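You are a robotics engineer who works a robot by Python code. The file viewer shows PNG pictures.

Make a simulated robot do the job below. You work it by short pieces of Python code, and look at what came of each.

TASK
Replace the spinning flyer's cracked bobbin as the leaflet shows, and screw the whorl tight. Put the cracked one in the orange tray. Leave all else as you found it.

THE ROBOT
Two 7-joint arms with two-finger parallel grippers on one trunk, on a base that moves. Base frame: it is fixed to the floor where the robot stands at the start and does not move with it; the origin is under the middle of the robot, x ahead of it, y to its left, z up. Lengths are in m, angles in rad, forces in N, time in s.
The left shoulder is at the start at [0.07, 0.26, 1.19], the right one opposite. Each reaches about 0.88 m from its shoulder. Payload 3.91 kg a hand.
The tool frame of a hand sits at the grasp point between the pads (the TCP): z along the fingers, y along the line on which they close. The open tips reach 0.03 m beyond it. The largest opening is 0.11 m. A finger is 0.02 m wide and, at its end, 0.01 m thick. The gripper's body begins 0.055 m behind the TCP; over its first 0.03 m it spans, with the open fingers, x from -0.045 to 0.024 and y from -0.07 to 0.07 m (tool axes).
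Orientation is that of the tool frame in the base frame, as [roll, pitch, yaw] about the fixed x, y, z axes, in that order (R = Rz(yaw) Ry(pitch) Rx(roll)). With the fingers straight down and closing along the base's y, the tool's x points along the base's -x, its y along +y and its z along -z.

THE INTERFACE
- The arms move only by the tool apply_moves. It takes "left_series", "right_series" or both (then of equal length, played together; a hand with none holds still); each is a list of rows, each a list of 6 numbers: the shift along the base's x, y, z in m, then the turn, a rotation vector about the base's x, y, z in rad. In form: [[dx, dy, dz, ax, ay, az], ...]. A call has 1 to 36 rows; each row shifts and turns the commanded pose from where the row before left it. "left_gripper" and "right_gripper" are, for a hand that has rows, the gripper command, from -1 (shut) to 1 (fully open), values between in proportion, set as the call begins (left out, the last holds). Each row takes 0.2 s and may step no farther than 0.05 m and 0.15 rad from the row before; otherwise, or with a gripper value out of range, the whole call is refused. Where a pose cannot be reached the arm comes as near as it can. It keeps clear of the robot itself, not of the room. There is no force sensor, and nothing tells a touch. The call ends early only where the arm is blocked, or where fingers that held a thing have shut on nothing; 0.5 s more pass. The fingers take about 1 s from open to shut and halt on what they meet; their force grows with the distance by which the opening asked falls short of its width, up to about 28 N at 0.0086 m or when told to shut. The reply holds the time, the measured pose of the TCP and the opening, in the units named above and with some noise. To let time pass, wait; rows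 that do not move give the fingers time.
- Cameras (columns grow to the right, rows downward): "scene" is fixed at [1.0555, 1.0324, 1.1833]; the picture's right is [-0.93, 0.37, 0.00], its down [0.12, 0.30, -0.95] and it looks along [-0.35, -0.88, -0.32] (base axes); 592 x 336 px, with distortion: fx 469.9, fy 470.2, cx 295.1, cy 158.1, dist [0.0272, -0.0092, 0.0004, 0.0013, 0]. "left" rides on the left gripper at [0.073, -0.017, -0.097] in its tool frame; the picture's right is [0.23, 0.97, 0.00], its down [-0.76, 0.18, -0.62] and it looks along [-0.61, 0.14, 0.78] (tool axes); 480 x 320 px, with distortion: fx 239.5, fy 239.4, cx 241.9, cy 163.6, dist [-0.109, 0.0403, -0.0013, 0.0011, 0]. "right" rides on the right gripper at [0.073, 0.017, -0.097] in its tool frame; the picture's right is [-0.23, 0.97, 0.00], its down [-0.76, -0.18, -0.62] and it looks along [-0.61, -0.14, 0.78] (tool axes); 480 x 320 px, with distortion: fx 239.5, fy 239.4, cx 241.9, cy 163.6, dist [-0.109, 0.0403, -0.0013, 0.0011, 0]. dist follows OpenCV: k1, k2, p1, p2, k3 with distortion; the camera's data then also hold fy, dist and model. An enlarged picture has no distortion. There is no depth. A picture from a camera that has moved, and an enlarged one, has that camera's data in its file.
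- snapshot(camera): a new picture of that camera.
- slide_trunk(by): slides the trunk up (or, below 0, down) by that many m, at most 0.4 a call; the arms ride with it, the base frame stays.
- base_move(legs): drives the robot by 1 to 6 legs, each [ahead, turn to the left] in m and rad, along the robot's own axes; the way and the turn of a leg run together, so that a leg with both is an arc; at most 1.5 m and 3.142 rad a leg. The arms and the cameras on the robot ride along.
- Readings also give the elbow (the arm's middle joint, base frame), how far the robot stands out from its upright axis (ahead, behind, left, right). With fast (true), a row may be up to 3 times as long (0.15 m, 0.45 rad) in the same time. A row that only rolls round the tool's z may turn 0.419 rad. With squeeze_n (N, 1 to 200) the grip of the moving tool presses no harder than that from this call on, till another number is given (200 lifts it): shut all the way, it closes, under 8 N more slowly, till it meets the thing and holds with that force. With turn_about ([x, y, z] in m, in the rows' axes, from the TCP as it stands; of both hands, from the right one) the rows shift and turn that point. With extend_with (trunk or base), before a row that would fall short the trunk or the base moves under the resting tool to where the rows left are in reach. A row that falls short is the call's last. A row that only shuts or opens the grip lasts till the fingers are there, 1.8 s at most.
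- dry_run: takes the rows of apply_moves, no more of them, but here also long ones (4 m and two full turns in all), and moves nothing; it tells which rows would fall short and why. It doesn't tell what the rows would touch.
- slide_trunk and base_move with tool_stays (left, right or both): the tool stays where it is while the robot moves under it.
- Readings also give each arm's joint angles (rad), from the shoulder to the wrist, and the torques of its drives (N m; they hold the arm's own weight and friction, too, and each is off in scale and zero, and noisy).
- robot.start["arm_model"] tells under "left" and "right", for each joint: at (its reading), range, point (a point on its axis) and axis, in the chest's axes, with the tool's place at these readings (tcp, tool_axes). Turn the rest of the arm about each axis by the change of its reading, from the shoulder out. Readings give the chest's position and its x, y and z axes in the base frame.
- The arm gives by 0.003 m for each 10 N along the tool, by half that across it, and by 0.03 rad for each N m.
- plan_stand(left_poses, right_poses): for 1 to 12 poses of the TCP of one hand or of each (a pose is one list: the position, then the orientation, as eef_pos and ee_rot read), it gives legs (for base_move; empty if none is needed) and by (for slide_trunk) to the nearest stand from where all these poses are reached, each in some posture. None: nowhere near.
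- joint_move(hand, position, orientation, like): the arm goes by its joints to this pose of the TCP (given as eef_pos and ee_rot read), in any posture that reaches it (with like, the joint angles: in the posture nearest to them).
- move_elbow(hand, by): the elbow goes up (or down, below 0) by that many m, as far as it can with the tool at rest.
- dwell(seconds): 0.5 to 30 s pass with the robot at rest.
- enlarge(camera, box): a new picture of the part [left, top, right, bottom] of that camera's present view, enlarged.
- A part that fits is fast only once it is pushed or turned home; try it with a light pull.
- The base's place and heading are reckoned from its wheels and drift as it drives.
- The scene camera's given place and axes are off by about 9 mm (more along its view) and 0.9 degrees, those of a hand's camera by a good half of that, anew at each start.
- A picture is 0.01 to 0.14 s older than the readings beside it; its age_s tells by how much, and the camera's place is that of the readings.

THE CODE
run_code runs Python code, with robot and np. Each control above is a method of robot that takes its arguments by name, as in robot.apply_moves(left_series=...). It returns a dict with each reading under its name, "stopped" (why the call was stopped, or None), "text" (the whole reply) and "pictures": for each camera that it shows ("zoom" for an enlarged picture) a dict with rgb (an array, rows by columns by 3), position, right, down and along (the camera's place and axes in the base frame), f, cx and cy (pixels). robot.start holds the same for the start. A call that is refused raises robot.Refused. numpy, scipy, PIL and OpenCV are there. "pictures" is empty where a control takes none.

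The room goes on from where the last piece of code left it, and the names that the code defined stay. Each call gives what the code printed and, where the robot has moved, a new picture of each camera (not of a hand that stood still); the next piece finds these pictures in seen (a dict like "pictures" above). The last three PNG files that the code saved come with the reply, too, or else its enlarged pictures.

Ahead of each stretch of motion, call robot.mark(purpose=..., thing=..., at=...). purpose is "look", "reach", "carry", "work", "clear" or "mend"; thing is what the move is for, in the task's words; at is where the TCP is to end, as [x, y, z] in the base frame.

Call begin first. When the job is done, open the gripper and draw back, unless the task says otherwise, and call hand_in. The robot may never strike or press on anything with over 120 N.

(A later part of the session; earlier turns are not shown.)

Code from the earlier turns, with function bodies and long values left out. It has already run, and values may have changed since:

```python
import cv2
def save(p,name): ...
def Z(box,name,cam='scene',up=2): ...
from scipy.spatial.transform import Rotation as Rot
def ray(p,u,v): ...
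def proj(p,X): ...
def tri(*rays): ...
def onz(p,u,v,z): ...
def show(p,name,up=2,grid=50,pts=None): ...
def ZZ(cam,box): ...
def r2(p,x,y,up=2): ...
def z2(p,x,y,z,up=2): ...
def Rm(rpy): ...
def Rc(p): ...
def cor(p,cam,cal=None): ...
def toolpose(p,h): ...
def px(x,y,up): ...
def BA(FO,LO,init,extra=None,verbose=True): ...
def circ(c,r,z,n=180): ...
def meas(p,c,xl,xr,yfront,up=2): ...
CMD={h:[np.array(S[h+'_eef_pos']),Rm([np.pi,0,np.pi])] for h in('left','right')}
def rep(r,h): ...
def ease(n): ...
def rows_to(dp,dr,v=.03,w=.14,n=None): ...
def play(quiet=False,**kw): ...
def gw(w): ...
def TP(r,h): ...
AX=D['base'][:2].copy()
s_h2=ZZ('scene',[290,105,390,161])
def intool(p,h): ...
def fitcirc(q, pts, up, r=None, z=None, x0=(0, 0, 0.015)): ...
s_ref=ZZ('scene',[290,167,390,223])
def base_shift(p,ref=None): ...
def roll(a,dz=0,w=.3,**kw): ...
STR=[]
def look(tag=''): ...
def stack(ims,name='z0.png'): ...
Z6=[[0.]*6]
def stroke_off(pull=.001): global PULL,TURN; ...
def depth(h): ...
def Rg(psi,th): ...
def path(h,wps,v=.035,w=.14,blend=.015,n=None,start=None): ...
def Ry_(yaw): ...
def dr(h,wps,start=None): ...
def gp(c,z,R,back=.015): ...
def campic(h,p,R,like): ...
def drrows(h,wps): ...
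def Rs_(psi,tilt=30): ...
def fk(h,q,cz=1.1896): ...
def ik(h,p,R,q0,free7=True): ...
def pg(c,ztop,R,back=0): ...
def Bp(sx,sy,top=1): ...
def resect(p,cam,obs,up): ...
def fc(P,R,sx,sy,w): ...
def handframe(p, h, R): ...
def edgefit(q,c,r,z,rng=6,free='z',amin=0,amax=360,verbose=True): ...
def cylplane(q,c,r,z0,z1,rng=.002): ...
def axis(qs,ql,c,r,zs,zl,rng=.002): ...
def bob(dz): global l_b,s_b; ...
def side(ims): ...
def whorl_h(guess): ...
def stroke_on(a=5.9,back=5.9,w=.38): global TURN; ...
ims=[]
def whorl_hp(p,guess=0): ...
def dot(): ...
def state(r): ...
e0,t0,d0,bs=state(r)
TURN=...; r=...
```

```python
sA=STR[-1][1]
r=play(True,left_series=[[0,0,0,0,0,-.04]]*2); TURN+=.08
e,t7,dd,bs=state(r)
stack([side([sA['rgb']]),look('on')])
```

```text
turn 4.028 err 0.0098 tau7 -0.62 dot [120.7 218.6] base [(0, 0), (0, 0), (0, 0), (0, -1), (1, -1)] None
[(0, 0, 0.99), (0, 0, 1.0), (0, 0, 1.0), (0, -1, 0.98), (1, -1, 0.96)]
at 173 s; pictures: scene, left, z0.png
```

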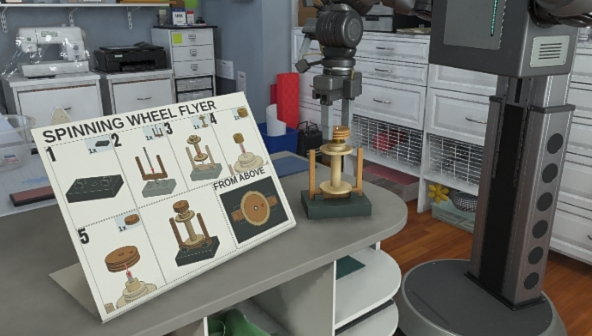

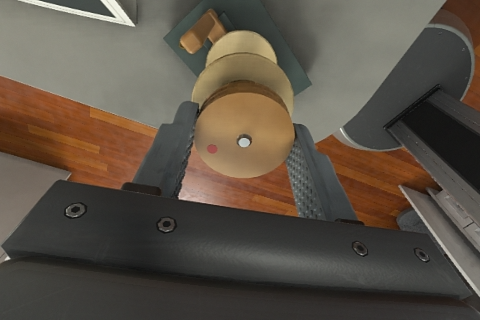

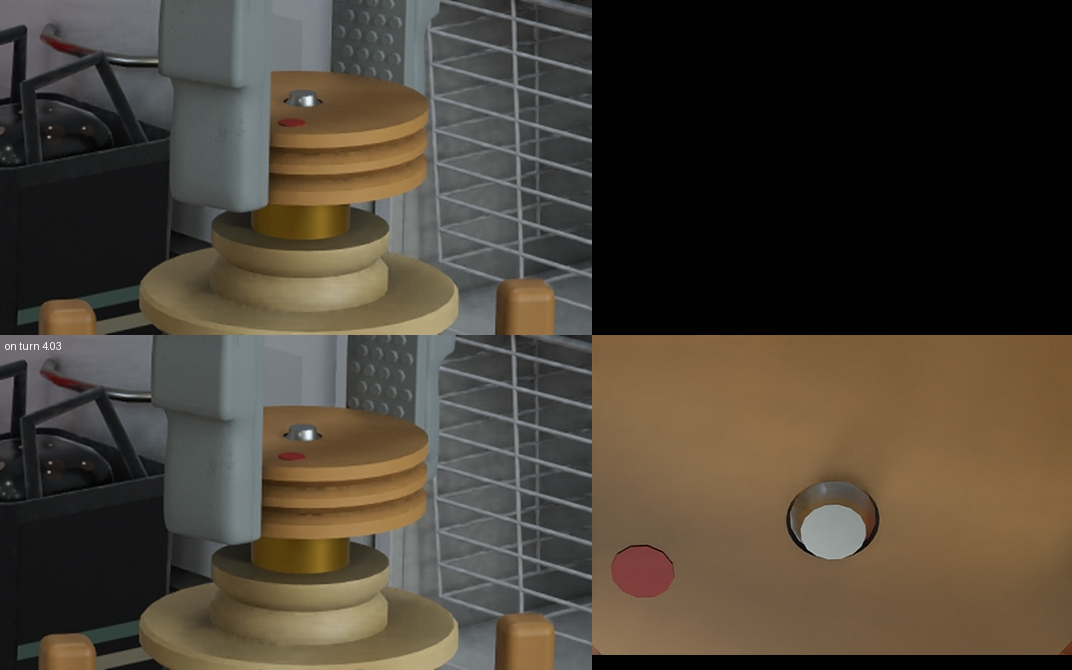

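```python
robot.mark(purpose='clear',thing='whorl',at=[.52,.28,1.07])
r=play(left_series=Z6,left_gripper=1)
hh,p=whorl_h(0); pb=ZZ('scene',[290,167,390,223]); print(hh,base_shift(pb))
stack([side([s_h2['rgb'],p['rgb']]),side([s_ref['rgb'],pb['rgb']])])
```

```text
left t 174.3 stopped None pos [0.6151 0.172  0.9448] cmd [0.6155 0.1719 0.9459] rot err [-0.0007  0.0014 -0.0022] w 0.1101
   q [1.899, 0.202, -2.222, 1.333, -1.07, 0.445, -1.56] tau [25.65, -1.24, 5.8, -4.6, -0.1, -0.25, -0.14] chest 1.1903
0.0001218299353986067 [(0, 0, 0.99), (0, 0, 1.0), (0, 0, 1.0), (0, 0, 0.99), (1, 0, 0.97)]
at 174 s; pictures: scene, left, z0.png
```

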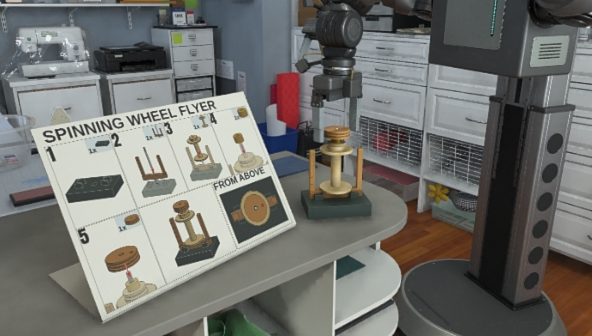

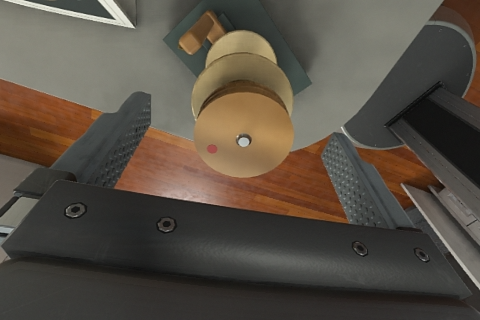

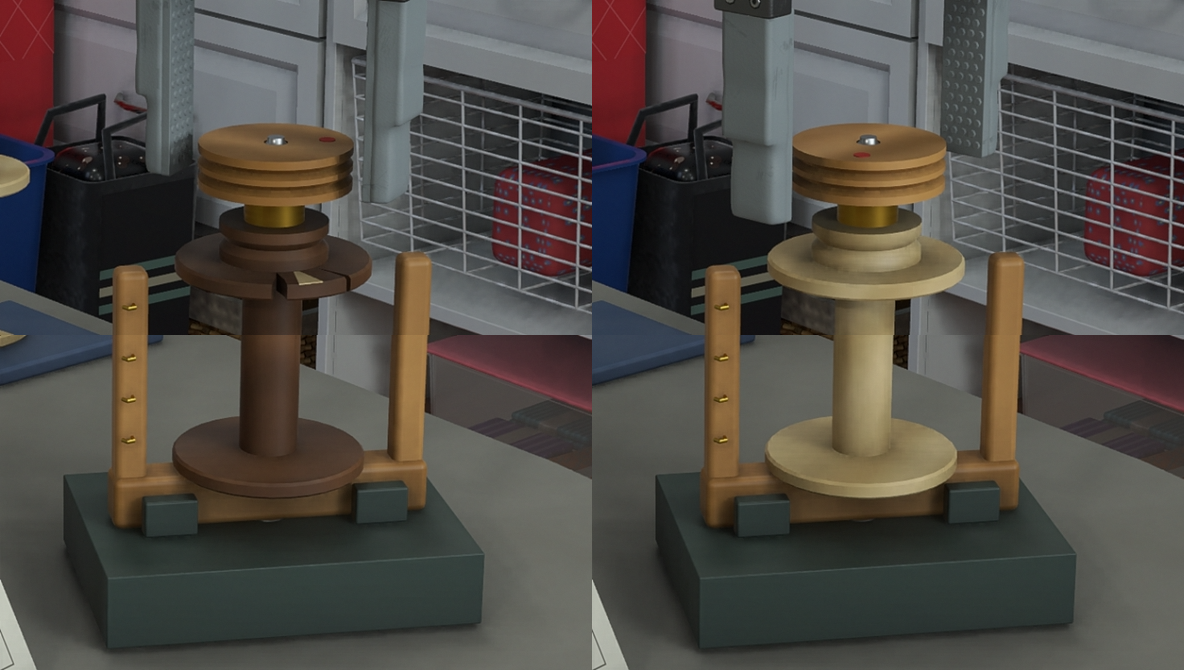

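```python
rows=path('left',[(CMD['left'][0]+[0,0,.07],None,.025),([.50,.29,1.07],None)])
t=robot.dry_run(left_series=rows)['text']; print(t)
if t.startswith('every'): r=play(left_series=rows)
show(ZZ('scene',[250,105,450,225]),'z0.png'); print(whorl_h(0)[0],base_shift(ZZ('scene',[290,167,390,223])))
```

```text
every row is in reach
left t 176.7 stopped None pos [0.5    0.2908 1.0714] cmd [0.5  0.29 1.07] rot err [-0.0016 -0.0014 -0.0022] w 0.1101
   q [2.253, 0.625, -2.15, 1.902, -1.255, 0.463, -1.51] tau [19.39, -6.18, 6.97, -4.3, -0.24, -0.1, -0.12] chest 1.1905
0.00012337189113424167 [(0, 0, 0.99), (0, 0, 1.0), (0, 0, 1.0), (0, 0, 0.99), (1, 0, 0.98)]
at 177 s; pictures: scene, left, z0.png
```

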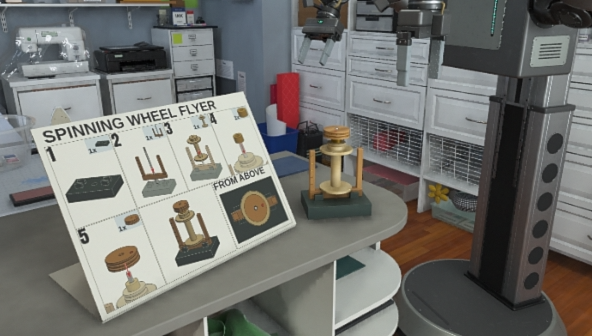

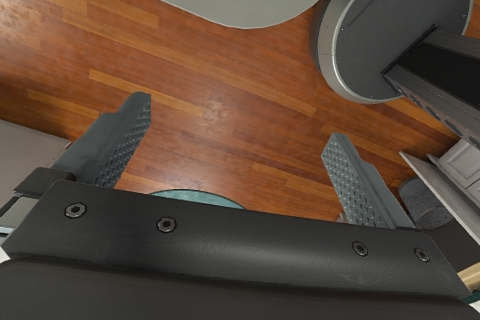

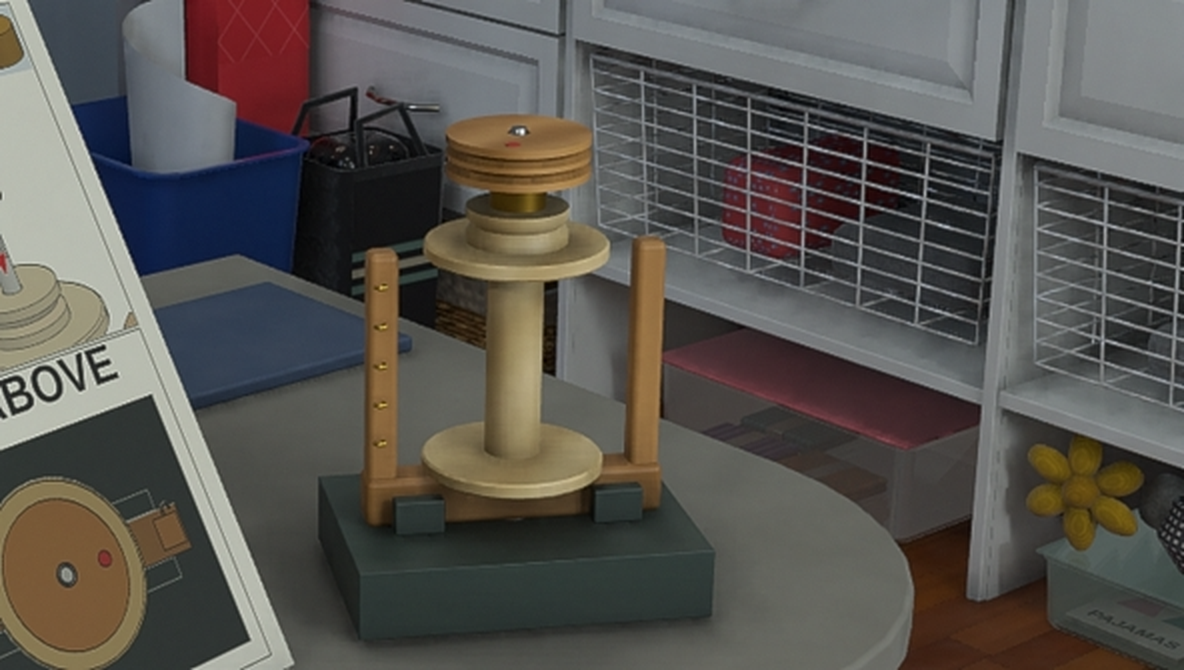

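Request:
hand_in()

```text
Handed in.
```

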